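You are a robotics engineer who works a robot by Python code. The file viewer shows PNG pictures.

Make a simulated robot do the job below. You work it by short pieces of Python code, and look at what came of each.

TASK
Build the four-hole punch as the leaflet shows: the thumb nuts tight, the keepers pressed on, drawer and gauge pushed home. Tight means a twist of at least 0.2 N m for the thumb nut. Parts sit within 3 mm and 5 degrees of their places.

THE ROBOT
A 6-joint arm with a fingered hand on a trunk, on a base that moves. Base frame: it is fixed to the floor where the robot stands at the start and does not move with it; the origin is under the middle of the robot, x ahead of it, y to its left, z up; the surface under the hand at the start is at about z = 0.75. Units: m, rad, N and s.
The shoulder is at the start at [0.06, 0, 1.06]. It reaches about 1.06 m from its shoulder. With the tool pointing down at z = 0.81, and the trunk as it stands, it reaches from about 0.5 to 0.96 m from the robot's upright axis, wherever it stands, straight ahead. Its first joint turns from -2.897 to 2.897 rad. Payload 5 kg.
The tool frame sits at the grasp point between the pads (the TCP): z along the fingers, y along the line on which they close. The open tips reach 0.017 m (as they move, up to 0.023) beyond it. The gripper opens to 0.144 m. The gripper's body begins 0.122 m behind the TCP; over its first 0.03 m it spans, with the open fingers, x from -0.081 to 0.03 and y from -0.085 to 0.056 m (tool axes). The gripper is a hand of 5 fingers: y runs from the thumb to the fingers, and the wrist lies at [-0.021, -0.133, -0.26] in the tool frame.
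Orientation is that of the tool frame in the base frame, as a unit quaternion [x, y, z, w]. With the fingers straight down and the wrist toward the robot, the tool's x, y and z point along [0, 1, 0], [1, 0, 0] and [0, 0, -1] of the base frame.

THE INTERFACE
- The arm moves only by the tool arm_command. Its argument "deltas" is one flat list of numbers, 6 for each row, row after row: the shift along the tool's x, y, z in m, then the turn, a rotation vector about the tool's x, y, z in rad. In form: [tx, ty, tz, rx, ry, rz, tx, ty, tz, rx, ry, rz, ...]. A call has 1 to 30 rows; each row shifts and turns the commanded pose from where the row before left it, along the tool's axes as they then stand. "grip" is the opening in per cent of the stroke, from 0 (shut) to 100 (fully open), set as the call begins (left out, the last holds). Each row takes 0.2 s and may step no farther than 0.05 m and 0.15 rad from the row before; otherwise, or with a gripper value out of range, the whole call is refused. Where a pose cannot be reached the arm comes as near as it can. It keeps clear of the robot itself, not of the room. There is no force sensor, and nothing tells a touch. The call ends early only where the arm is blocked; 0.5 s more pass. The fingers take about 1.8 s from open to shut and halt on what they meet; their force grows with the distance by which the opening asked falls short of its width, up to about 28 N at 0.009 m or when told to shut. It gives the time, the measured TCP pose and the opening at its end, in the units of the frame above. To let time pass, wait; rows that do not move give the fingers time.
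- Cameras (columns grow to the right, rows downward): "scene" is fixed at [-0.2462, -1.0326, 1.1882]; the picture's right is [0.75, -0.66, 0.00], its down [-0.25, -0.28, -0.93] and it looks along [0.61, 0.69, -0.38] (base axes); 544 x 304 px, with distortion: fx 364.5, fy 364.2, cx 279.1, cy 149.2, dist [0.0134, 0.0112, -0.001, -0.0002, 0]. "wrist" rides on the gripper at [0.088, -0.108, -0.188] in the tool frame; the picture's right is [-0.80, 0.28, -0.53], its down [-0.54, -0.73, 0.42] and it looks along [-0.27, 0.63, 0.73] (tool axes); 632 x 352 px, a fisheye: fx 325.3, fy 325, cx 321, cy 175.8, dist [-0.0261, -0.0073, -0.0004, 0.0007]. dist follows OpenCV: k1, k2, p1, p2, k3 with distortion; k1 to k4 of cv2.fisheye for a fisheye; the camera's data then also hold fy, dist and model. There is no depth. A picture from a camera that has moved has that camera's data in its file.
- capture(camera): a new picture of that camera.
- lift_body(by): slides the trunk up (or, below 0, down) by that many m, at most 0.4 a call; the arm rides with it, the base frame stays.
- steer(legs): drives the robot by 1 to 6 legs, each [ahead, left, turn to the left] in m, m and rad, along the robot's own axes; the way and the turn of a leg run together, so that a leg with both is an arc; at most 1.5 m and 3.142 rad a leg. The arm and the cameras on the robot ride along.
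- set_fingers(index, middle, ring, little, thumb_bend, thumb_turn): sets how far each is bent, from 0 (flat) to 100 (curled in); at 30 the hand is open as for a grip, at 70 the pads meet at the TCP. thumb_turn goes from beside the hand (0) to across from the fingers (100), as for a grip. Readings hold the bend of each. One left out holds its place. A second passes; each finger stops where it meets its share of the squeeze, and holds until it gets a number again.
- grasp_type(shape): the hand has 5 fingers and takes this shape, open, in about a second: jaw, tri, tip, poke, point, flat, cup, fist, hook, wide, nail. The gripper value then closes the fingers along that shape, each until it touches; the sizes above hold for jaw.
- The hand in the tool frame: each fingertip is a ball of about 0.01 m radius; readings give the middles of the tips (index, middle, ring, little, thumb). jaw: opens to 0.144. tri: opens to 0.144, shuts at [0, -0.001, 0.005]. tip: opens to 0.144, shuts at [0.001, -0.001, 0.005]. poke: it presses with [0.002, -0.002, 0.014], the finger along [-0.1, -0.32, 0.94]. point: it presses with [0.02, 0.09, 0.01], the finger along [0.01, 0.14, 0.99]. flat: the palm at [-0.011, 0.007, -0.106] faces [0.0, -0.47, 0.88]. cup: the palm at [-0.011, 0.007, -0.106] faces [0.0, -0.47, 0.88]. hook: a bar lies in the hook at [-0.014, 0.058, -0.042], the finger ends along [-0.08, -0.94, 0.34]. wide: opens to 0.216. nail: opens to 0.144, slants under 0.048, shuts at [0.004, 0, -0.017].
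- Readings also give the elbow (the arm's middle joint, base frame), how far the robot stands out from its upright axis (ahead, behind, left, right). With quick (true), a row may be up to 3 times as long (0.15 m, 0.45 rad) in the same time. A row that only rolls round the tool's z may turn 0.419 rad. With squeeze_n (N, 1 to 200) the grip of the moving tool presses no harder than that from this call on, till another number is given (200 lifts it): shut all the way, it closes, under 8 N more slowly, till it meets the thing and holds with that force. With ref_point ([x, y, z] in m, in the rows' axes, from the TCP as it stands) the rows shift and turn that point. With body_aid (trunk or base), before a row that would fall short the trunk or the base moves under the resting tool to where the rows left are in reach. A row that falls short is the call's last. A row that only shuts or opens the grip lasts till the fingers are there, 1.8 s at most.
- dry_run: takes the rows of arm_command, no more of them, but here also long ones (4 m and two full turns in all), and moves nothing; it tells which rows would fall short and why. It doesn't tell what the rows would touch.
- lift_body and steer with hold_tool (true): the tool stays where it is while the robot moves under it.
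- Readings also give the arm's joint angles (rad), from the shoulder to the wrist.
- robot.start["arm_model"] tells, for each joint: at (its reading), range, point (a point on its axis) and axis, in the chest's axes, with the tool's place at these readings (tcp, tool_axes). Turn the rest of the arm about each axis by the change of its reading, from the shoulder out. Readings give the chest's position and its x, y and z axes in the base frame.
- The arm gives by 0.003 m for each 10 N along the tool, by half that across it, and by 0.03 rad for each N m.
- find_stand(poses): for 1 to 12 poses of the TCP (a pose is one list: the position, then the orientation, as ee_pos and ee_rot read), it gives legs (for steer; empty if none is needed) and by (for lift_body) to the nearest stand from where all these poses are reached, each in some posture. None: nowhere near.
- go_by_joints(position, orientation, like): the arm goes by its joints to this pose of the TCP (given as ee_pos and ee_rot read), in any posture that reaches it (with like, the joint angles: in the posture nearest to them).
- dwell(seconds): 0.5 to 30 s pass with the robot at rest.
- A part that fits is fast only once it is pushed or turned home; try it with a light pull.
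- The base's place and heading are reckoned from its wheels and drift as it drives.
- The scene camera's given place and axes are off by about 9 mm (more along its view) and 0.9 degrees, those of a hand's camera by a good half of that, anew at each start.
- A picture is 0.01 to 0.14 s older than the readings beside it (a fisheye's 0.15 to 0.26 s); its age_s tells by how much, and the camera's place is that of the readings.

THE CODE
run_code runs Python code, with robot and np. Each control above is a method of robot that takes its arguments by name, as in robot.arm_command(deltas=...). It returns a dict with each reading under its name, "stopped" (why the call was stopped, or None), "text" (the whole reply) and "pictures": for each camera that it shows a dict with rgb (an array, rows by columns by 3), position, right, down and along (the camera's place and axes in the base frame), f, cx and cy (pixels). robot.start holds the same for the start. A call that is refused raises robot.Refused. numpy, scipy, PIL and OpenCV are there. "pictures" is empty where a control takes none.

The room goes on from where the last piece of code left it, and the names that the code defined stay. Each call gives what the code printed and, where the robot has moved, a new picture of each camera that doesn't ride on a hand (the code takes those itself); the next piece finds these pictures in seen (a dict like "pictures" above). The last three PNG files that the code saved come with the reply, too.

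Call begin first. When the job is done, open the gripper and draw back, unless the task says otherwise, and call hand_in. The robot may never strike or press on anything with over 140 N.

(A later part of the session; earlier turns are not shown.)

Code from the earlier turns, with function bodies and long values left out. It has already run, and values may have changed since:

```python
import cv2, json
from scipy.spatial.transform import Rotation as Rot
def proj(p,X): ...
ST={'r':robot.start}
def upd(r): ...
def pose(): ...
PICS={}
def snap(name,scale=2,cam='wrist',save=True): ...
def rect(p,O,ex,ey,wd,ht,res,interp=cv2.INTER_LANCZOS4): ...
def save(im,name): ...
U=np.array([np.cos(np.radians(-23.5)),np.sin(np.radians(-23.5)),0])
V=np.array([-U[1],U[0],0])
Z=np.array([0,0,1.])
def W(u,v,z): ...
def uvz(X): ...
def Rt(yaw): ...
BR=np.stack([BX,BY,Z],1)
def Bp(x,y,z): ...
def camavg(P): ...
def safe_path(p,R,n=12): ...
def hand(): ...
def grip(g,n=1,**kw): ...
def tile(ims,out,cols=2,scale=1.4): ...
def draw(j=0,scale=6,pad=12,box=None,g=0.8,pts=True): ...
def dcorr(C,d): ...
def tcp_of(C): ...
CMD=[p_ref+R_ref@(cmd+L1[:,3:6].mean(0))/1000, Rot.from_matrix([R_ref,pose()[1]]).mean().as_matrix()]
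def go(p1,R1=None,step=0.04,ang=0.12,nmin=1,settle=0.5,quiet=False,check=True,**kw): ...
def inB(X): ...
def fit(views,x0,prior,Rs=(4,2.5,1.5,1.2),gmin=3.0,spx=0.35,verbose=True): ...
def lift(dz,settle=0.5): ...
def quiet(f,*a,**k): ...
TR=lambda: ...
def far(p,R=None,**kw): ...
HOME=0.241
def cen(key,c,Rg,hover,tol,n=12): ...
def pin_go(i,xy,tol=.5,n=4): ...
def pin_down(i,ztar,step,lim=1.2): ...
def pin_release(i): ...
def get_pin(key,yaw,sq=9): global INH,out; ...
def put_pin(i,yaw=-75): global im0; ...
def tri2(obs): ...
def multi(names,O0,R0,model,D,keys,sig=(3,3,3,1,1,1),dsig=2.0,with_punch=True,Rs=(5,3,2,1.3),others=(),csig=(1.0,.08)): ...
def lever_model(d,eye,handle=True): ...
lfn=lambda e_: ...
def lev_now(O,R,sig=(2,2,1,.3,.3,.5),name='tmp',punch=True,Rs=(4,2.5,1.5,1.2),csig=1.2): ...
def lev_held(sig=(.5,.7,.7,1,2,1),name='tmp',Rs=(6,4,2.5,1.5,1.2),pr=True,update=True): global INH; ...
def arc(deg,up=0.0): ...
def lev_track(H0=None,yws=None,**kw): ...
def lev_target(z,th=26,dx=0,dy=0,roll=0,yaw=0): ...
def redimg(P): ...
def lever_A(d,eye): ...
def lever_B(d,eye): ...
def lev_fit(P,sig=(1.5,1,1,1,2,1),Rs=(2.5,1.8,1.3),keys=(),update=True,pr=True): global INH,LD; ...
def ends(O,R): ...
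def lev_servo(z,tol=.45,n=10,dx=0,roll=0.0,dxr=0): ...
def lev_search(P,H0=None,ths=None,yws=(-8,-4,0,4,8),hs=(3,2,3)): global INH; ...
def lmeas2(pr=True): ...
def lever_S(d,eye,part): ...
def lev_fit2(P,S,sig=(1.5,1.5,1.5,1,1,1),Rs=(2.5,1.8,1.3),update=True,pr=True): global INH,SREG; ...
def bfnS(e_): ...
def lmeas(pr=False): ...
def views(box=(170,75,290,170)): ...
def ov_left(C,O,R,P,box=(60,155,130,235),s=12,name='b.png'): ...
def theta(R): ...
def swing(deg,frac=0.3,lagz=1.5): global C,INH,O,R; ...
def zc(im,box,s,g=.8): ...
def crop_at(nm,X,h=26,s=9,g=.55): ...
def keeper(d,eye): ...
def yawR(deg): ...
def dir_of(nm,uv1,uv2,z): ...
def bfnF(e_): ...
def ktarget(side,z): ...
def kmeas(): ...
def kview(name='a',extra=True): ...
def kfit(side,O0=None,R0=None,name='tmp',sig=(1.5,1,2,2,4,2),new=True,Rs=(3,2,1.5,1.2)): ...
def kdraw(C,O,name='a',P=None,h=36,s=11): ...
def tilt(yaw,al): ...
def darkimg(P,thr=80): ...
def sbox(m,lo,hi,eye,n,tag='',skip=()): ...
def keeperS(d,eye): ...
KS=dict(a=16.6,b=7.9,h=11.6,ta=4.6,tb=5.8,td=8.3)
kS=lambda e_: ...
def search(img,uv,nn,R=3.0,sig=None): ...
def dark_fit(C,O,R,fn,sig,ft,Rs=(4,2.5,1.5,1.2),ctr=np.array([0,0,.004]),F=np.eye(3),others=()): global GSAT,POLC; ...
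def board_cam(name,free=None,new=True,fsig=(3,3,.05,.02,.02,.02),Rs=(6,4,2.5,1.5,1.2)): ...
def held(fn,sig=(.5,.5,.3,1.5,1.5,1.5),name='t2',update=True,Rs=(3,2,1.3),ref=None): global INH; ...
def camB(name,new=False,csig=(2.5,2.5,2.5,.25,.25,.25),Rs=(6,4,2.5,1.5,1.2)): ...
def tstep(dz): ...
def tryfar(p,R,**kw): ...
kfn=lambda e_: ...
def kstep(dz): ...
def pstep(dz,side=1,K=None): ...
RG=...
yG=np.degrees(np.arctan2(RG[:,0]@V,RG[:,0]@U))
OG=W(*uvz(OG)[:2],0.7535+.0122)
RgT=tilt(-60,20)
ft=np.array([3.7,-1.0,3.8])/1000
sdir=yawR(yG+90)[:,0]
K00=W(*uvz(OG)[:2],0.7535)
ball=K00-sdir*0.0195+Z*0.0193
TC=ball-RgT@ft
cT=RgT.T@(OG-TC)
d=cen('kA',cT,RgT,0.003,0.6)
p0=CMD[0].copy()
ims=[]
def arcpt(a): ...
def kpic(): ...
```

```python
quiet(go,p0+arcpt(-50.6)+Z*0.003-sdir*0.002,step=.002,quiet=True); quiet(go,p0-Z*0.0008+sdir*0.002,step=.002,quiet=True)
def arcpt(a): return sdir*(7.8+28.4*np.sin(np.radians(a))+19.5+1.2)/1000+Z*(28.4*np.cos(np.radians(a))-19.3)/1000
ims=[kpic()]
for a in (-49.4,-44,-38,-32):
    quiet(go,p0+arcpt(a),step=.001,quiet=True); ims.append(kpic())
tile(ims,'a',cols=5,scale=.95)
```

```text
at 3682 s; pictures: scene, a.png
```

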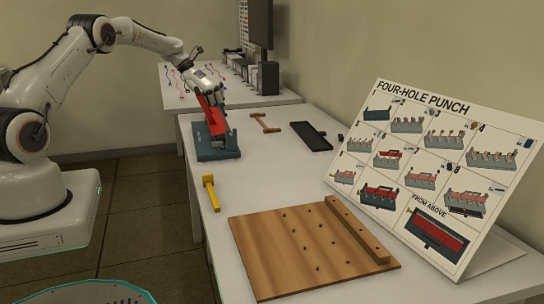

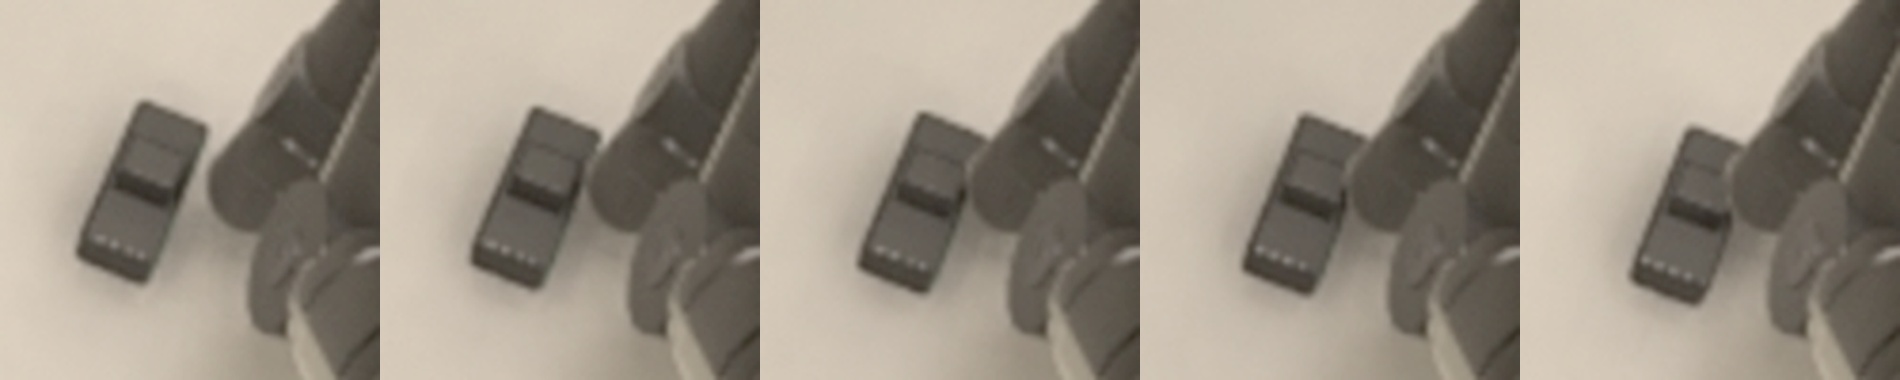

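```python
ims=[kpic()]
for a,dz in ((-26,-1),(-20,-1.5),(-13,-2),(-6,-2)):
    quiet(go,p0+arcpt(a)+Z*dz/1000,step=.001,quiet=True); ims.append(kpic())
tile(ims,'a',cols=5,scale=.95)
```

```text
at 3689 s; pictures: scene, a.png
```

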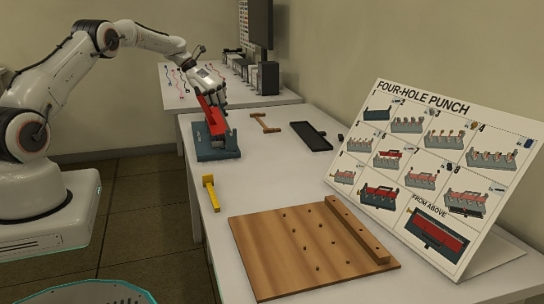

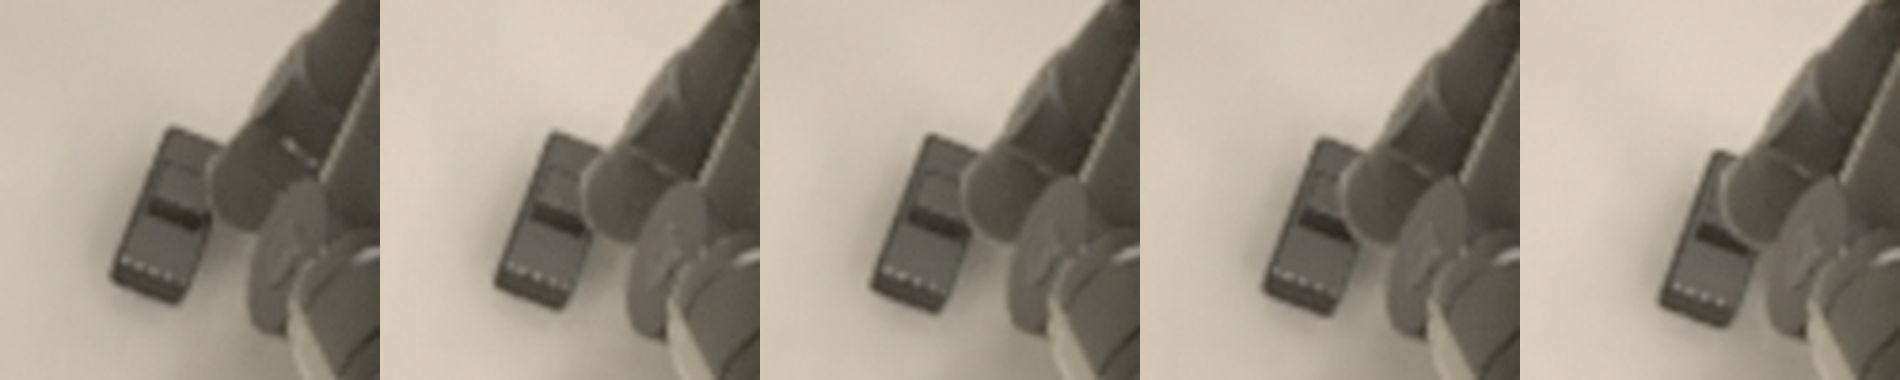

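```python
lift(0.01); quiet(go,CMD[0]+Z*0.07-sdir*0.015,quiet=True); lift(TR()[1]-HOME); print(uvz(CMD[0]))
assert CMD[0][2]>0.83
upd(robot.grasp_type(shape='tip')); grip(28,2)
far(W(0.425,0.385,0.815),RgT,quiet=True)
P=snap('t1',save=False); C=dcorr(camavg(P),np.array([1.2,0,-.3,0,0,0])); best=None
for s_ in (0,.004,.008):
    O2,R2,x,sd=quiet(dark_fit,C,OG+sdir*s_,RG,kS,(3,3,.05,.02,.02,5),P['rd']['fingertips'],(6,4,2.5,1.5,1.2)); n=len(fit.last[4][0]); m=np.median(np.abs(fit.last[4][0])); print(uvz(O2),x,n,m)
    if best is None or n>best[0]: best=(n,O2,R2,draw(0,6,pad=40))
OG,RG=best[1:3]; save(best[3],'a'); yG=np.degrees(np.arctan2(RG[:,0]@V,RG[:,0]@U)); print(yG)
```

```text
[0.42  0.384 0.872]
[0.428 0.393 0.766] [-3.762  2.425 -0.    -0.    -0.     0.804] 10 0.12669820235058454
[0.438 0.399 0.766] [ 3.603  3.407 -0.001  0.001 -0.    -6.918] 32 0.22889273866082066
[0.439 0.399 0.766] [ 1.132  3.186 -0.004  0.    -0.    -1.064] 49 0.09584518202229358
-59.038515382002466
at 3698 s; pictures: scene, a.png
```

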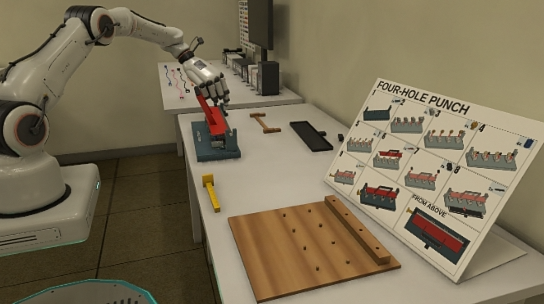

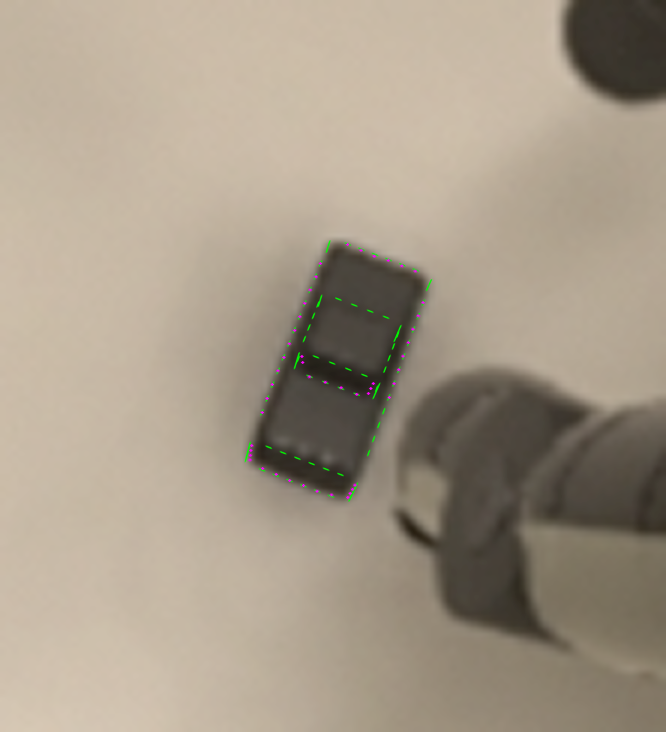

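```python
BOARD={'kA':(OG,RG,kS)}; RgT=tilt(yG,20); sdir=yawR(yG+90)[:,0]
K00=W(*uvz(OG)[:2],0.7535); TC=K00-sdir*0.002+Z*0.0102-RgT@np.array([.2,-1.3,4.8])/1000; cT=RgT.T@(OG-TC); print(cT*1000)
far(TC+Z*0.03,RgT,quiet=True)
d=cen('kA',cT,RgT,0.025,0.8); lift(d[2]-0.025+0.005); d=cen('kA',cT,RgT,0.004,.45)
def touch(dz):
    if dz: lift(dz)
    C,O2,R2=quiet(board_cam,'t2','kA'); p,R=tcp_of(C); print('px',proj(C,O2)[0].round(2),'in tool',(R.T@(O2-p)*1000).round(2),'kin z lag %.1f'%((pose()[0]-CMD[0])[2]*1000),(np.array(ST['r']['fingertips'])[[0,4]]*1000).ravel())
    return C,O2,R2
for dz in (0,d[2]-0.002,-.001,-.001,-.001,-.001): C,O2,R2=touch(dz)
save(draw(0,6,pad=40),'a')
```

```text
[ 2.762 -1.3    3.608]
d [-1.53  0.91 -4.62] [ 0.16  0.23 -0.09]
d [-0.24 -1.36 -0.82] [ 0.21  0.26 -0.13]
d [0.17 0.15 0.09] [-0.14 -0.24 -0.14]
d [ 0.23 -0.08 -1.33] [-0.13 -0.25 -0.12]
px [307.08 248.91] in tool [ 1.19 -1.15  8.69] kin z lag 0.6 [ -0.3  30.    6.7   0.  -32.7   4.3]
px [308.14 247.33] in tool [ 2.39 -1.47  5.12] kin z lag 1.3 [ -0.3  30.    6.7   0.  -32.7   4.3]
px [308.15 247.26] in tool [ 2.4  -1.42  5.12] kin z lag 2.3 [ -0.3  30.    6.7   0.  -32.7   4.3]
px [309.06 246.17] in tool [ 2.43 -0.78  4.17] kin z lag 1.7 [  0.1  30.    5.2   0.  -32.7   4.3]
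px [308.68 246.36] in tool [ 2.75 -1.19  3.96] kin z lag 3.0 [  0.1  30.    5.2  -0.4 -31.4   4.3]
px [309.23 245.31] in tool [ 3.55 -1.35  1.87] kin z lag 1.2 [  1.3  25.7   4.8   0.8 -26.9   2.4]
at 3708 s; pictures: scene, a.png
```

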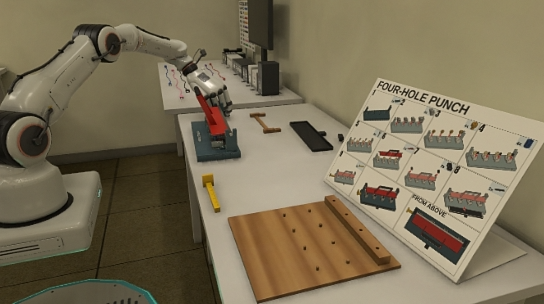

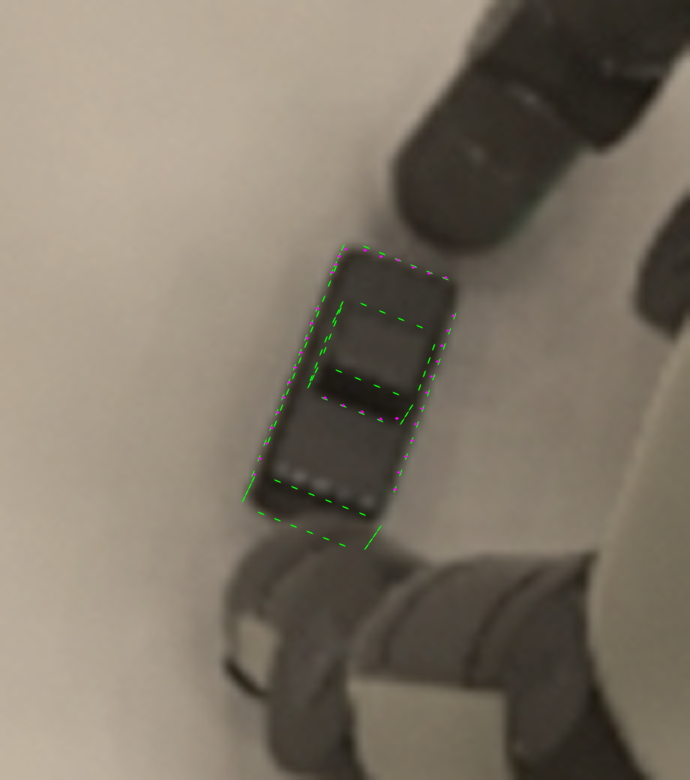

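```python
C,O2,R2=touch(0.0028); p,R=tcp_of(C); INH=(R.T@(O2-p),R.T@R2); INH0=INH; im0=draw(0,6,pad=40)
grip(0,1,squeeze_n=5); grip(0,3); hand(); held(kS,sig=(1,1.5,.7,3,3,3),ref=INH0[1]); im1=draw(0,6,pad=40)
grip(0,2,squeeze_n=8); lift(0.002); lift(0.003); hand(); held(kS,sig=(1,1.5,1.5,3,3,3),ref=INH0[1])
tile([im0,im1,draw(0,6,pad=40)],'a',cols=3,scale=.9)
```

```text
px [308.8  245.62] in tool [ 3.13 -0.94  3.36] kin z lag -0.2 [ -0.1  31.5   6.1   0.1 -32.3   5.2]
tip 0.0302 [61.0, 99.0, 100.0, 100.0, 62.0, 100.0] [[0.6, 25.1, 5.8], [-12.4, -5.4, -79.6], [-35.5, -7.1, -90.0], [-52.4, -9.1, -97.9], [0.1, -25.6, 4.9]]
in tool [ 3.028 -0.49   3.422] rot [-0.8 -1.  -0.3] sd [0.3 0.4 0.6 0.6 1.4 0.3] n 35 0.07
tip 0.0279 [61.0, 100.0, 100.0, 100.0, 63.0, 100.0] [[0.2, 23.2, 6.1], [-11.0, -3.8, -84.8], [-35.5, -6.4, -91.4], [-53.5, -8.0, -99.4], [-0.4, -24.8, 3.3]]
in tool [ 2.474 -0.639  3.361] rot [-1.6 -1.2 -0.5] sd [0.5 0.6 1.1 0.7 2.8 0.3] n 33 0.08
at 3715 s; pictures: scene, a.png
```

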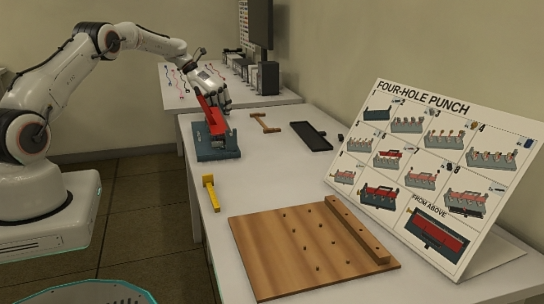

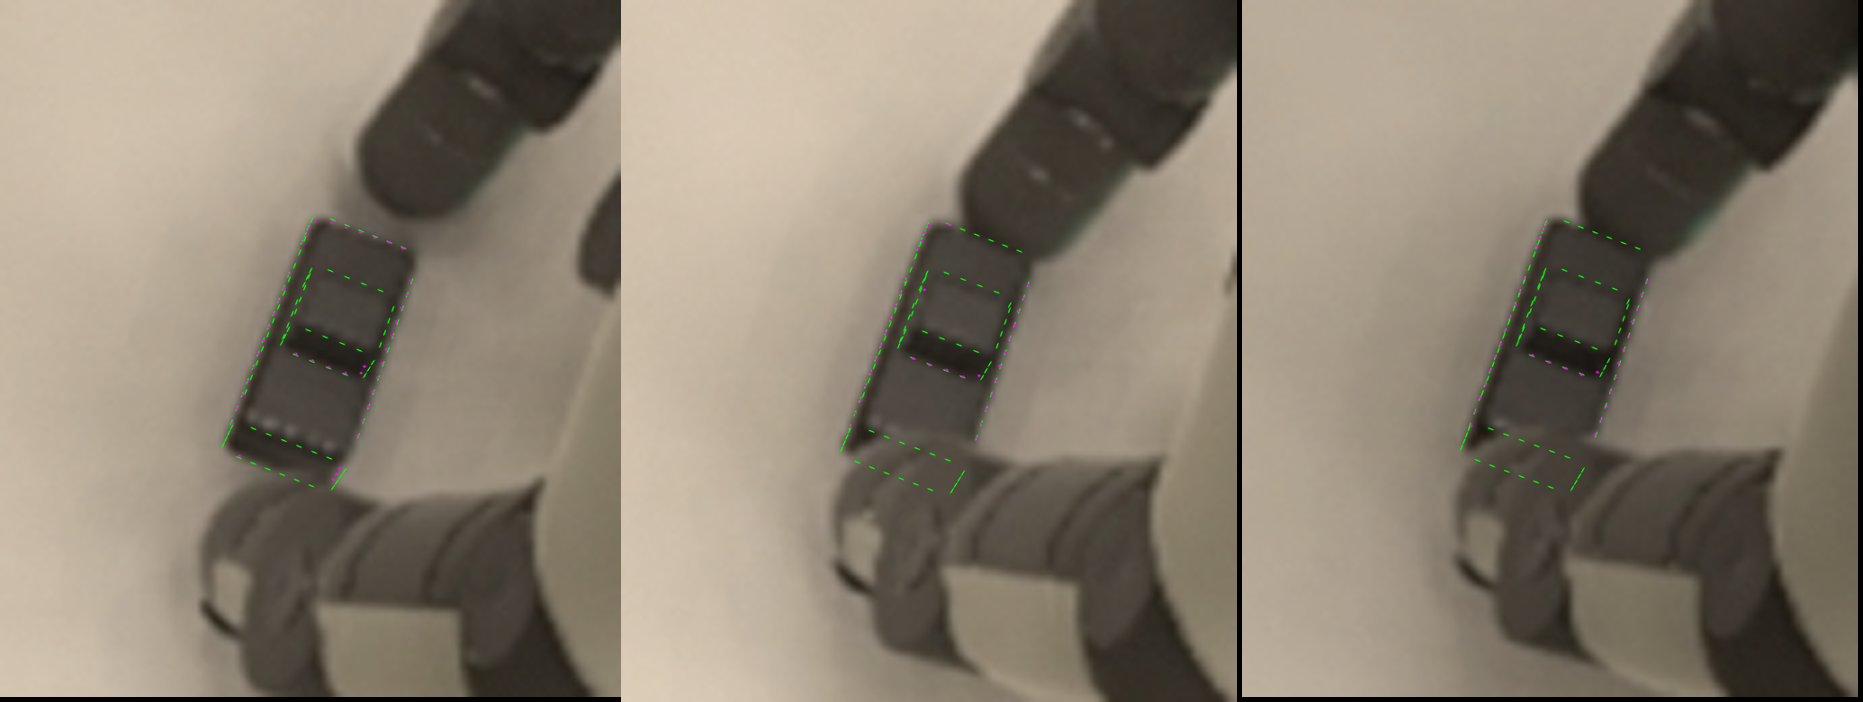

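```python
upd(robot.dwell(seconds=3)); held(kS,sig=(.7,.7,.7,3,2,3),ref=INH0[1]); hand()
def pinch_go(u,v,h,R,**kw): return far(W(u,v,0.7535+h)-R@np.array([.2,-1.3,4.8])/1000,R,quiet=True,ang=.05,step=.015,**kw)
pinch_go(0.439,0.399,0.028,RgT)
for u,v,R in [(0.43,0.395,tilt(-30,5)),(0.39,0.39,tilt(10,-10)),(0.345,0.39,tilt(35,-35))]:
    pinch_go(u,v,0.03,R); held(kS,sig=(.7,.7,.7,3,2,3),ref=INH0[1]); print(ST['r']['gripper_width'])
print(safe_path(W(0.335,0.385,0.785),tilt(35,-70),8)); save(draw(0,6,pad=40),'a'); hand()
```

```text
in tool [ 2.438 -0.645  3.421] rot [-1.6 -1.3 -0.5] sd [0.3 0.3 0.6 0.6 1.9 0.3] n 33 0.07
tip 0.0279 [61.0, 100.0, 100.0, 100.0, 63.0, 100.0] [[0.2, 23.2, 6.1], [-11.0, -3.8, -84.8], [-35.5, -6.4, -91.4], [-53.5, -8.0, -99.4], [-0.4, -24.8, 3.3]]
in tool [ 2.393 -0.595  3.495] rot [-1.7 -1.3 -0.7] sd [0.2 0.3 0.5 2.5 1.9 0.4] n 30 0.05
0.0279
in tool [ 2.519 -0.503  3.634] rot [-2.5 -1.3 -1.2] sd [0.3 0.5 0.6 0.6 1.8 0.3] n 30 0.07
0.0299
in tool [ 2.669 -0.369  3.913] rot [-0.4 -1.   0.4] sd [0.3 0.5 0.6 0.8 1.8 0.4] n 33 0.21
0.0286
(np.float64(0.0), np.float64(1.19), np.float64(0.07), array([-1.25 ,  0.983,  0.   ,  1.156, -1.859,  1.666,  0.257]))
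tip 0.0286 [61.0, 100.0, 100.0, 100.0, 62.0, 100.0] [[0.5, 24.5, 5.9], [-11.0, -3.8, -84.8], [-35.5, -6.4, -91.4], [-53.5, -8.0, -99.4], [-0.6, -24.9, 4.3]]
at 3729 s; pictures: scene, a.png
```

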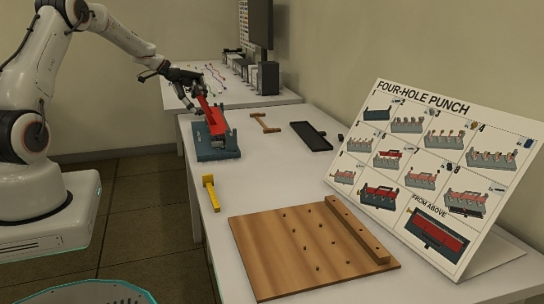

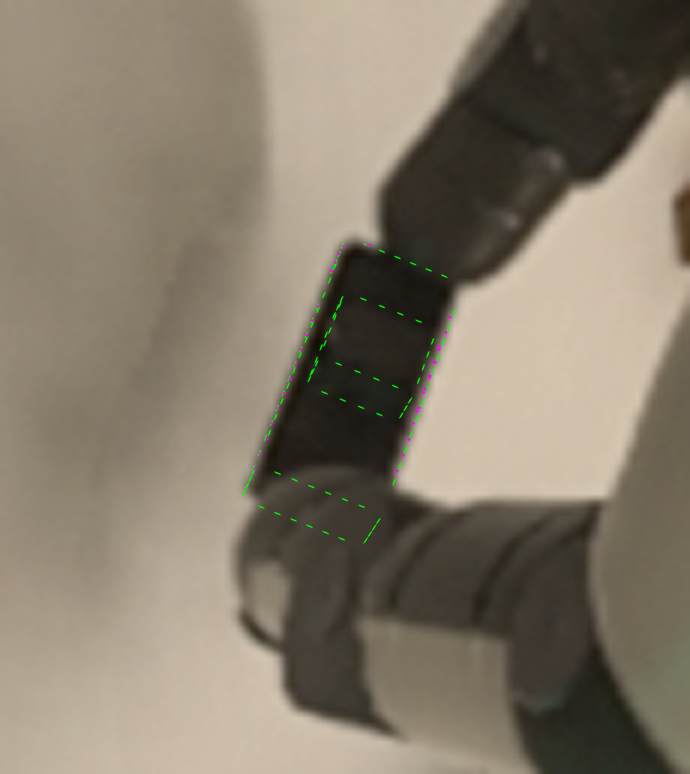

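```python
pinch_go(0.335,0.39,0.03,tilt(35,-66))
def lowest(p,R,I): 
    c=np.array([[sx*16.5,sy*7.7,z] for sx in(1,-1) for sy in(1,-1) for z in(0,12)]+[[sx*4.7,sy*5.7,-8.3] for sx in(1,-1) for sy in(1,-1)])/1000
    return ((p+(I[0]+c@I[1].T)@R.T)[:,2].min()-0.7537)*1000
def tstep(dz,Rs=(3,2,1.3)):
    if dz: lift(dz)
    C=camB('gs3',new=True,Rs=Rs); p,R=tcp_of(C); I1=quiet(held,kS,sig=(1,.5,.5,2,2,2),update=False); h=lowest(p,R,I1)
    print('gap %.1f'%h,'lag',(np.c_[U,V,Z].T@(p-CMD[0])*1000).round(2),'in tool',I1[0]*1000,np.degrees(Rot.from_matrix(INH[1].T@I1[1]).as_rotvec()).round(1),(np.array(ST['r']['fingertips'])[[0,4]]*1000).ravel()); return h,p,R,I1
h,p,R,I1=tstep(0,Rs=(6,4,2.5,1.5,1.2)); print((np.c_[U,V,Z].T@R@I1[1]).round(2))
h,p,R,I1=tstep(-(h-4)/1000); h,p,R,I1=tstep(-(h-1.5)/1000)
save(zc(PICS['gs3']['rgb'],(220,190,380,330),6,.7),'a')
```

```text
gap 19.6 lag [ 1.98 -2.37 -0.4 ] in tool [ 2.997 -0.341  4.124] [ 0.7  0.1 -1.4] [  1.2  25.    6.2  -0.6 -24.9   4.3]
[[ 0.82  0.06  0.56]
 [ 0.57 -0.05 -0.82]
 [-0.02  1.   -0.07]]
gap 4.4 lag [ 2.19 -2.51 -0.54] in tool [ 2.393 -0.501  4.09 ] [ 1.9  0.3 -0.7] [  1.2  25.    6.2  -0.6 -24.9   4.3]
gap 2.4 lag [ 2.61 -2.55  0.11] in tool [ 3.059 -0.281  4.062] [-2.  -0.1 -0.4] [  1.2  25.    6.2  -0.6 -24.9   4.3]
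at 3735 s; pictures: scene, a.png
```

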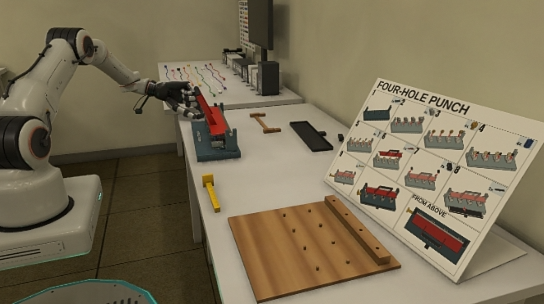

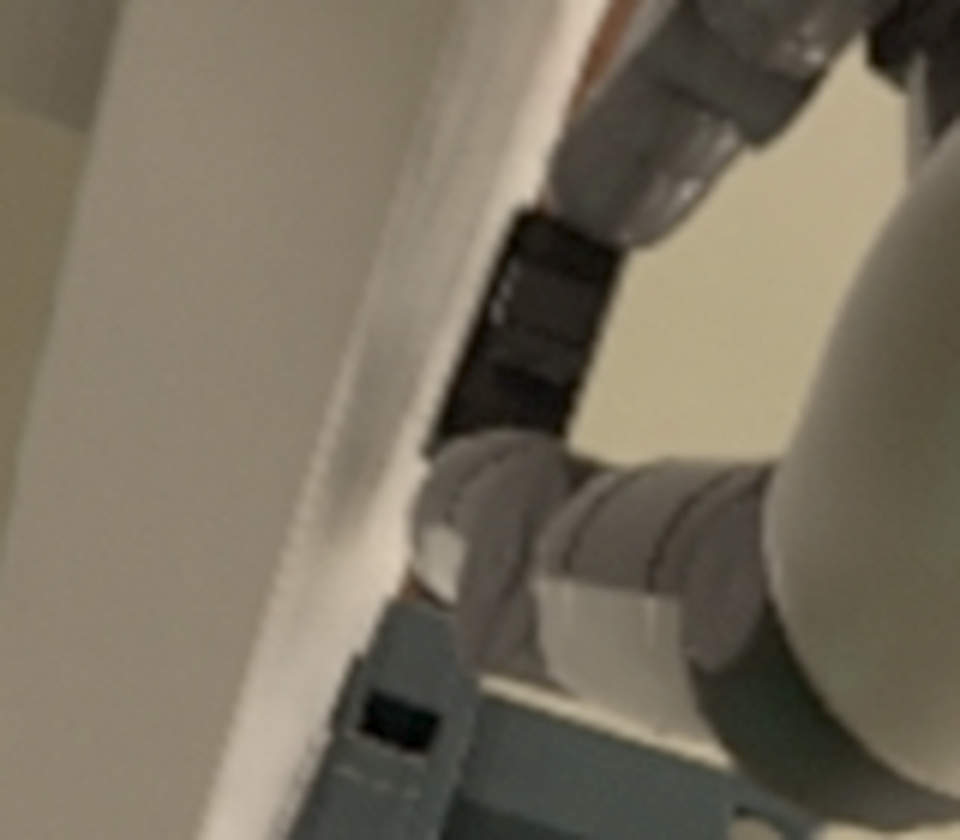

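```python
PICS['gs8']=PICS['gs3']
h,p,R,I1=tstep(-0.0016); h,p,R,I1=tstep(-0.0008)
grip(0,3,squeeze_n=3); ims=[]
for g in (22,26,34):
    grip(g,4); P=snap('tmp',save=False); ims.append(zc(P['rgb'],(265,205,345,300),6,.7))
h,p,R,I1=tstep(0); OF=p+R@I1[0]; RF=R@I1[1]; print(uvz(OF))
lift(0.012); lift(0.03); P=snap('tmp',save=False); ims.append(zc(P['rgb'],(215,195,295,290),6,.7))
tile(ims,'a',cols=4,scale=1)
```

```text
gap 0.1 lag [ 2.55 -2.54  0.02] in tool [ 2.832 -0.274  4.265] [ 0.9  0.1 -1.1] [  1.2  25.    6.2  -0.6 -24.9   4.3]
gap -0.9 lag [ 1.96 -2.65 -0.27] in tool [ 2.817 -0.242  4.23 ] [ 0.4  0.2 -1.2] [  1.2  25.    6.2  -0.6 -24.9   4.3]
gap -0.9 lag [ 1.01 -1.98 -0.16] in tool [ 3.704 -0.331  4.35 ] [-2.6 -1.4 -0.1] [  0.2  33.7   4.6   0.3 -36.    4.5]
[0.335 0.389 0.761]
at 3745 s; pictures: scene, a.png
```

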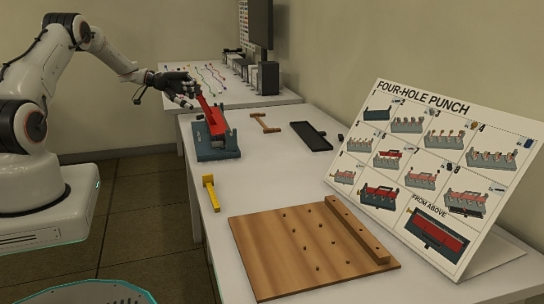

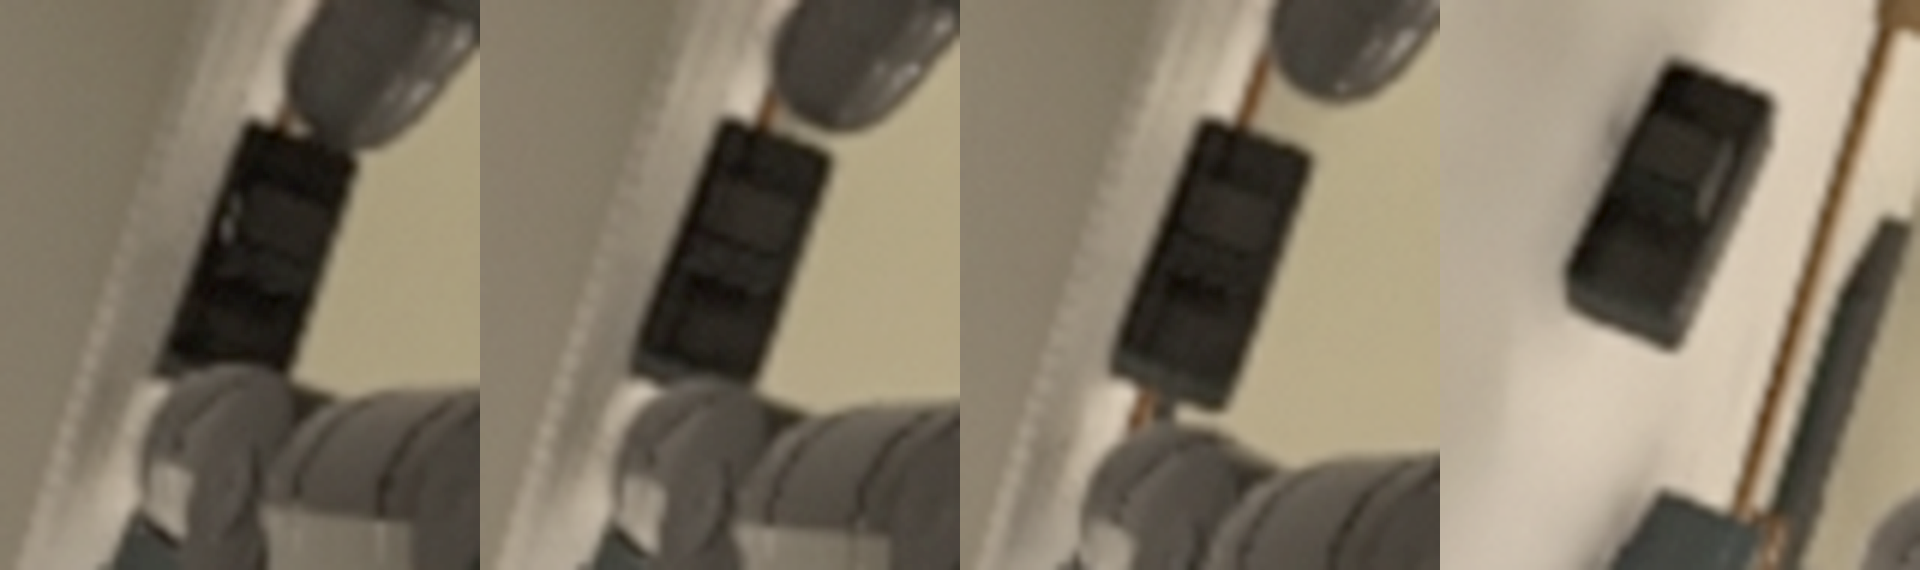

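```python
go(CMD[0]+Z*0.02,quiet=True); lift(TR()[1]-HOME); print(uvz(CMD[0])); grip(28,2)
yF=np.degrees(np.arctan2(RF[:,0]@V,RF[:,0]@U)); print(yF,(np.c_[U,V,Z].T@RF).round(2))
RF=yawR(yF)@np.array([[1,0,0],[0,0,-1],[0,1,0.]]); OF=W(*uvz(OF)[:2],0.7535+.0078)
pinch_go(0.335,0.389,0.06,tilt(35,-30)); pinch_go(0.335,0.389,0.06,tilt(35,0)); snap('h0',save=False)
RgF=tilt(yF,16); print(safe_path(W(.335,.389,.77),RgF,8))
pinch_go(0.335,0.389,0.05,RgF); snap('h1',save=False)
P=PICS['h1']; C=dcorr(camavg(P),np.array([1.2,0,-.3,0,0,0])); OF,RF,x,sd=dark_fit(C,OF,RF,kS,(3,3,.05,.02,5,.02),P['rd']['fingertips'],(6,4,2.5,1.5,1.2)); print(x)
S=snap('sc',cam='scene',save=False); tile([draw(0,6,pad=40),zc(S['rgb'],(150,30,250,130),7,.7)],'a',scale=1)
```

```text
[0.333 0.393 0.826]
32.92604586134127 [[ 0.84  0.01  0.54]
 [ 0.54 -0.01 -0.84]
 [ 0.    1.   -0.02]]
(np.float64(0.0), np.float64(0.3), np.float64(0.16), array([-0.769,  0.499,  0.   ,  1.717,  0.339,  0.295, -0.152]))
fit n [26] med|r| [0.22]
[ 1.219 -4.201  0.001  0.001  3.408 -0.   ]
at 3758 s; pictures: scene, a.png
```

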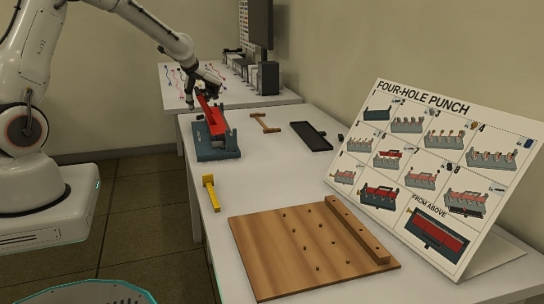

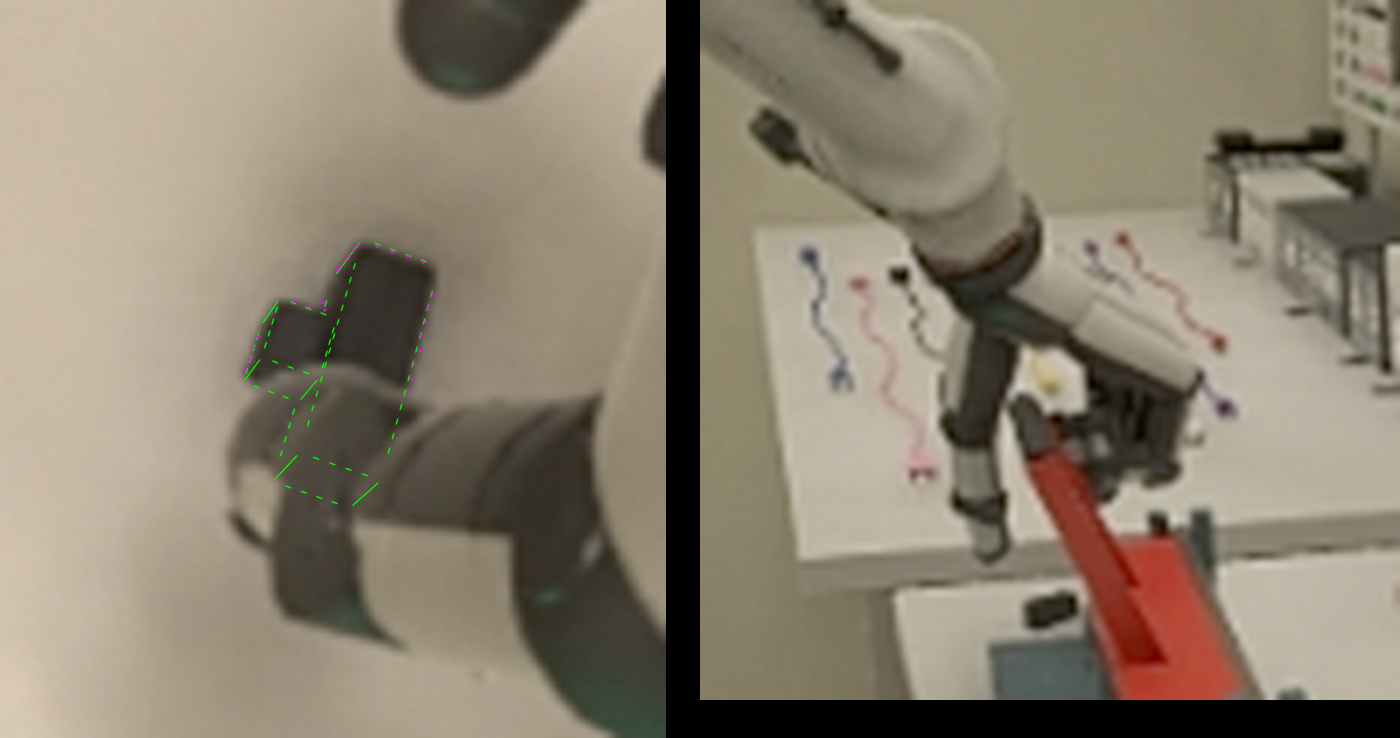

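```python
yF=np.degrees(np.arctan2(RF[:,0]@V,RF[:,0]@U)); BOARD={'kA':(OF,RF,kS)}; RgF=tilt(yF,16)
G=OF+RF[:,2]*0.0061; TC=W(*uvz(G)[:2],0.7535+0.0115)-RgF@np.array([.2,-1.0,4.8])/1000; cF=RgF.T@(OF-TC); print(cF*1000)
lift(-0.012)
d=cen('kA',cF,RgF,0.025,0.8); lift(d[2]-0.025+0.005); d=cen('kA',cF,RgF,0.004,.45)
for dz in (d[2]-0.003,-.001): C,O2,R2=touch(dz)
p,R=tcp_of(C); INH=(R.T@(O2-p),R.T@R2); INH0=INH; im0=draw(0,6,pad=40)
grip(0,1,squeeze_n=5); grip(0,3); hand(); held(kS,sig=(1,1.5,.7,3,3,3),ref=INH0[1]); im1=draw(0,6,pad=40)
grip(0,2,squeeze_n=8); lift(0.002); lift(0.003); hand(); held(kS,sig=(1,1.5,1.5,3,3,3),ref=INH0[1])
tile([im0,im1,draw(0,6,pad=40)],'a',cols=3,scale=.9)
```

```text
[ 5.044 -1.    10.037]
d [ 1.67 -9.56 -2.2 ] [-0.07  0.17  3.3 ]
d [ 0.03  0.14 -0.07] [0.02 0.04 0.4 ]
d [ 0.3   0.24 -1.83] [0.04 0.07 0.39]
px [301.9 246.7] in tool [ 5.08 -1.05 10.  ] kin z lag 1.3 [ -0.4  30.9   6.   -0.2 -31.8   3.5]
px [301.82 246.12] in tool [ 5.55 -1.    9.37] kin z lag 1.2 [ -0.4  30.9   6.   -0.2 -31.8   3.5]
tip 0.0333 [61.0, 100.0, 100.0, 100.0, 61.0, 100.0] [[0.2, 26.0, 5.3], [-12.4, -4.7, -80.7], [-34.9, -8.3, -90.0], [-51.6, -9.5, -98.1], [0.1, -25.7, 4.1]]
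in tool [5.055 0.218 8.771] rot [1.6 0.9 0.2] sd [0.3 0.3 0.6 0.7 0.4 1.4] n 38 0.13
tip 0.0322 [61.0, 100.0, 100.0, 100.0, 61.0, 100.0] [[-0.9, 24.6, 5.0], [-12.2, -4.2, -83.3], [-35.3, -6.3, -93.6], [-52.7, -8.1, -99.7], [0.5, -25.0, 4.1]]
in tool [ 5.171 -0.046  8.153] rot [1.3 1.  0.5] sd [0.4 0.5 1.  0.8 0.4 1.5] n 34 0.13
at 3769 s; pictures: scene, a.png
```

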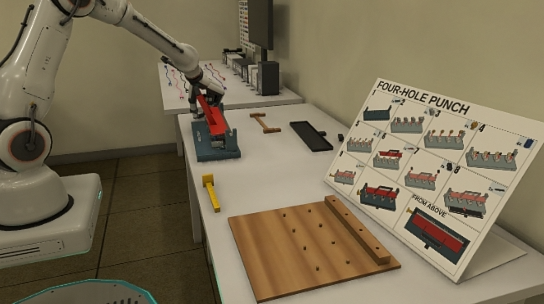

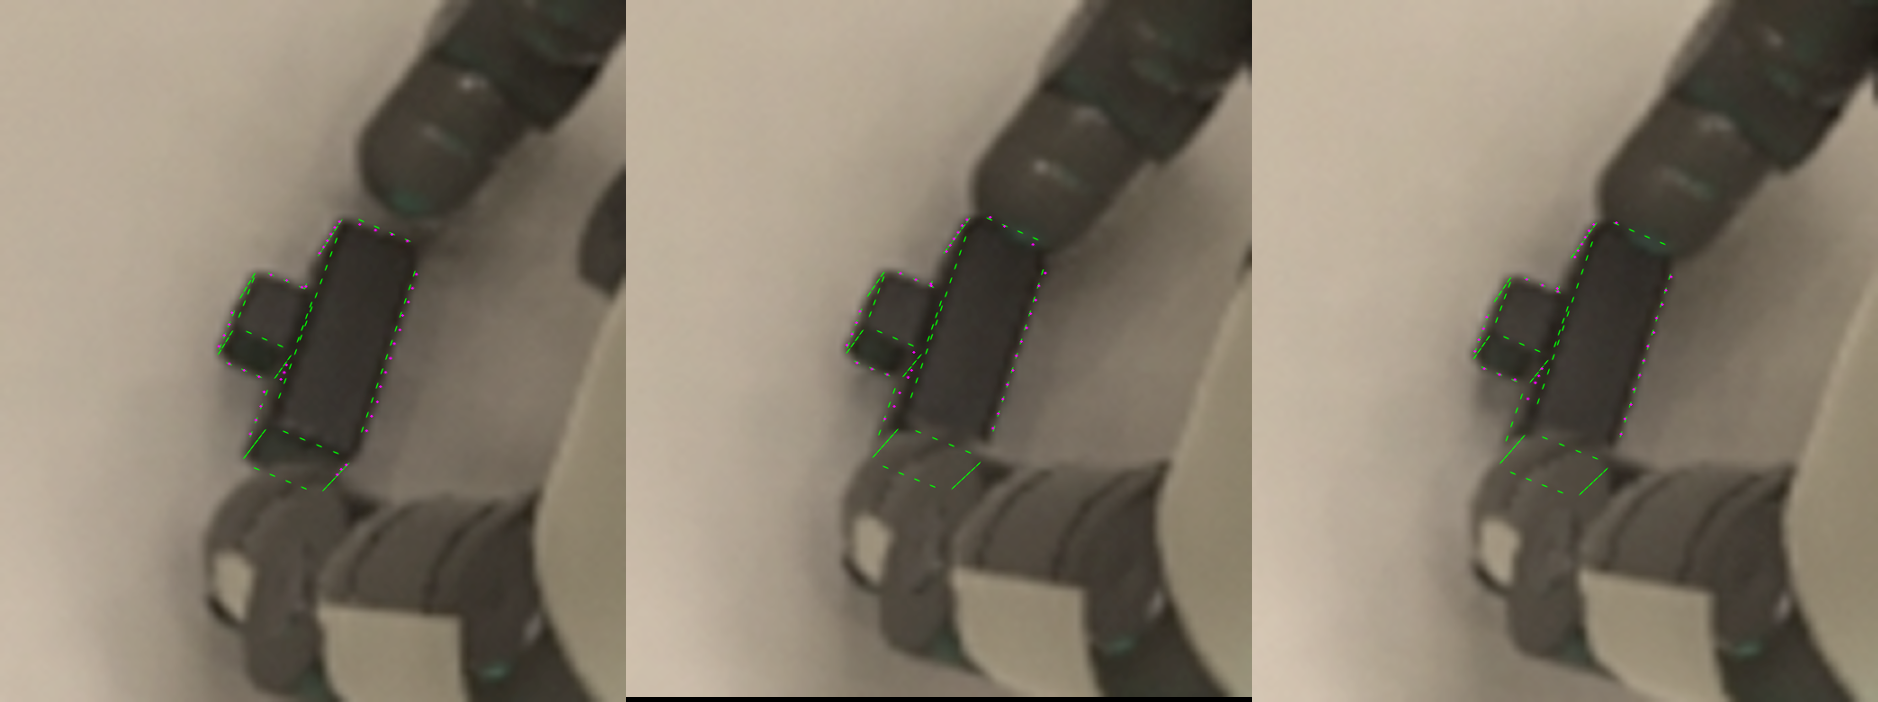

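```python
ims=[]; CAMS={}
for n in ('gs0','gs1','gs5'):
    C=camB(n); CAMS[n]=C; Q=dict(C); Q['rgb']=PICS[n]['rgb']
    im=rect(Q,Bp(20,158.4,85),BR[:,0],-BR[:,2],0.05,0.05,0.00008); im=(255*np.clip(im/140.,0,1)**.8).astype(np.uint8).copy()
    for z in (68,58.7,49.1): cv2.line(im,(0,int((85-z)/.08)),(40,int((85-z)/.08)),(0,255,0),1)
    for x in (28.45,39.1,51.15,61.9): cv2.line(im,(int((x-20)/.08),0),(int((x-20)/.08),40),(0,255,0),1)
    ims.append(im); print(n,inB(C['position']))
tile(ims,'a',cols=3,scale=1)
```

```text
gs0 [-233.87   375.299   54.854]
gs1 [-234.328  374.506   35.312]
gs5 [-180.131  370.888  119.089]
at 3769 s; pictures: a.png
```

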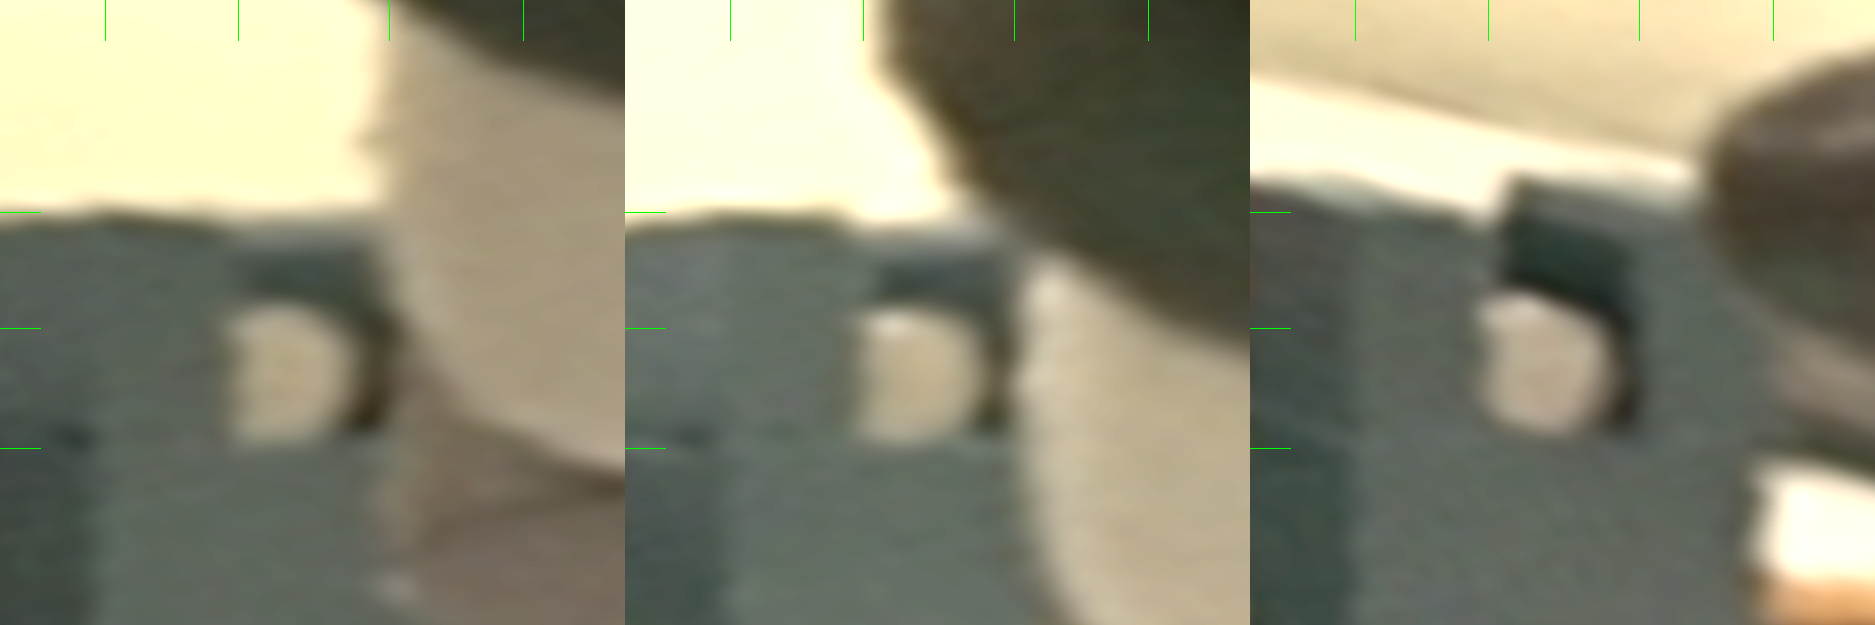

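```python
lift(0.018); go(CMD[0]+Z*0.002,quiet=True)
pinch_go(0.335,0.389,0.035,tilt(35,-5)); pinch_go(0.335,0.389,0.035,tilt(35,-40)); held(kS,sig=(.7,.7,.5,3,2,3),ref=INH0[1])
pinch_go(0.335,0.389,0.035,tilt(35,-71)); held(kS,sig=(.7,.7,.5,3,2,3),ref=INH0[1])
h,p,R,I1=tstep(0,Rs=(6,4,2.5,1.5,1.2)); print((np.c_[U,V,Z].T@R@I1[1]).round(2))
h,p,R,I1=tstep(-(h-4)/1000); h,p,R,I1=tstep(-(h-1.2)/1000)
save(zc(PICS['gs3']['rgb'],(220,190,380,330),6,.7),'a')
```

```text
go err [0.  0.7 3.8] [ 0.17  0.27 -0.14]
in tool [ 5.848 -0.108  8.39 ] rot [1.1 1.2 1.1] sd [0.2 0.3 0.4 0.6 0.3 1.4] n 38 0.10
in tool [ 5.804 -0.047  8.454] rot [0.6 1.  1. ] sd [0.2 0.3 0.4 0.6 0.3 1.4] n 39 0.13
gap 20.3 lag [ 1.82 -2.41  1.44] in tool [ 5.785 -0.008  8.53 ] [ 0.1 -0.   0. ] [  0.8  25.3   5.6   0.5 -25.7   4.4]
[[ 0.81 -0.59  0.05]
 [ 0.59  0.81 -0.04]
 [-0.02  0.06  1.  ]]
gap 6.6 lag [ 5.12 -5.25  3.51] in tool [5.469 0.138 8.423] [-3.   0.7  0.2] [  0.8  25.3   5.6   0.5 -25.7   4.4]
gap -1.3 lag [ 0.92 -1.42  0.69] in tool [ 5.187 -0.082  8.473] [-2.6  0.4 -0.3] [  0.8  25.3   5.6   0.5 -25.7   4.4]
at 3784 s; pictures: scene, a.png
```

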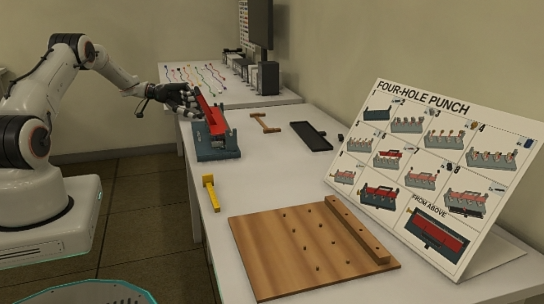

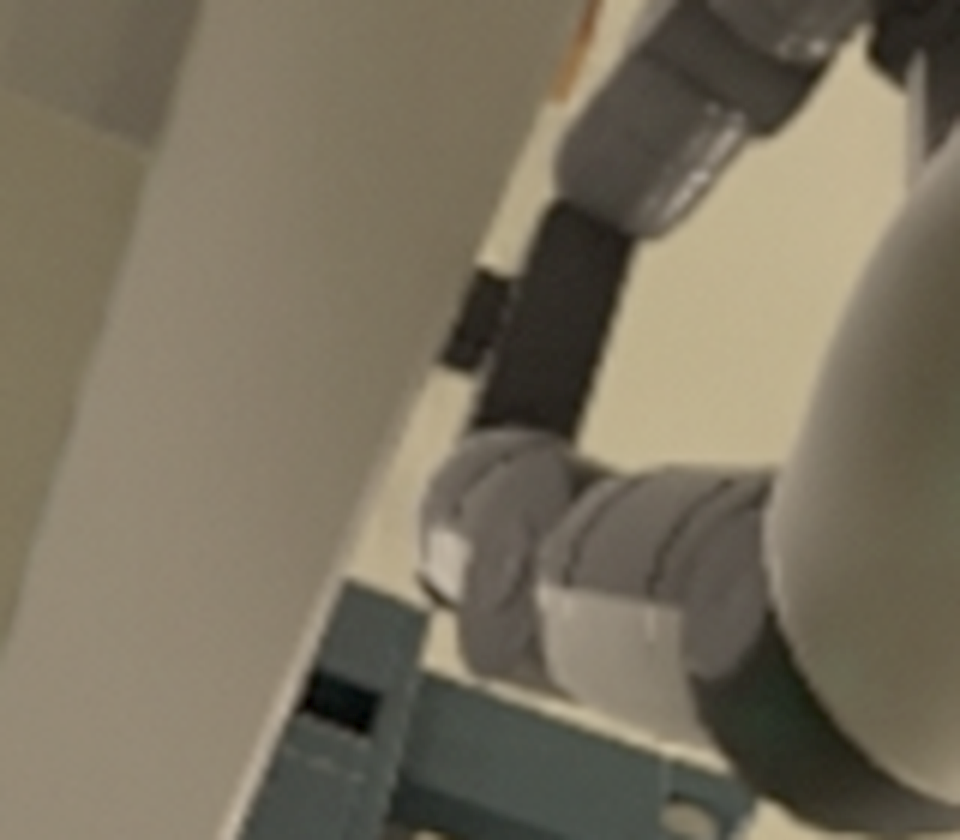

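```python
lift(0.0007); grip(0,3,squeeze_n=3); ims=[]
for g in (22,26,34):
    grip(g,4); P=snap('tmp',save=False); ims.append(zc(P['rgb'],(265,205,345,300),6,.7))
lift(0.012); lift(0.03); P=snap('tmp',save=False); ims.append(zc(P['rgb'],(215,195,295,290),6,.7))
tile(ims,'a',cols=4,scale=1)
go(CMD[0]+Z*0.04,quiet=True); lift(TR()[1]-HOME); print(uvz(CMD[0])); grip(17,2)
far(W(0.345,0.39,0.87),tilt(35,-30),quiet=True,ang=.1); far(W(0.35,0.39,0.89),Rt(75),quiet=True); snap('ka1',save=False)
far(W(0.345,0.375,0.83),Rt(126),quiet=True); snap('ka2',save=False)
OA,RA,_=multi(['ka1','ka2'],W(0.338,0.385,0.762),yawR(36),keeperS,KS,[],sig=(3,3,.5,.1,.1,3),with_punch=True,csig=(1.3,.1),Rs=(7,5,3,2,1.3))
tile([draw(j,5,box=tuple(np.r_[proj(camavg(PICS[n]),OA)[0]-50,proj(camavg(PICS[n]),OA)[0]+50].astype(int))) for j,n in enumerate(('ka1','ka2'))],'b',scale=1)
```

```text
[0.334 0.393 0.845]
fit n [44, 94] med|r| [0.07, 0.15]
{}
at [341.651 385.702 761.628] rot [ 0.017  0.013 34.205] sd [0.273 0.299 0.456 0.099 0.1   0.347]
at 3806 s; pictures: scene, a.png, b.png
```

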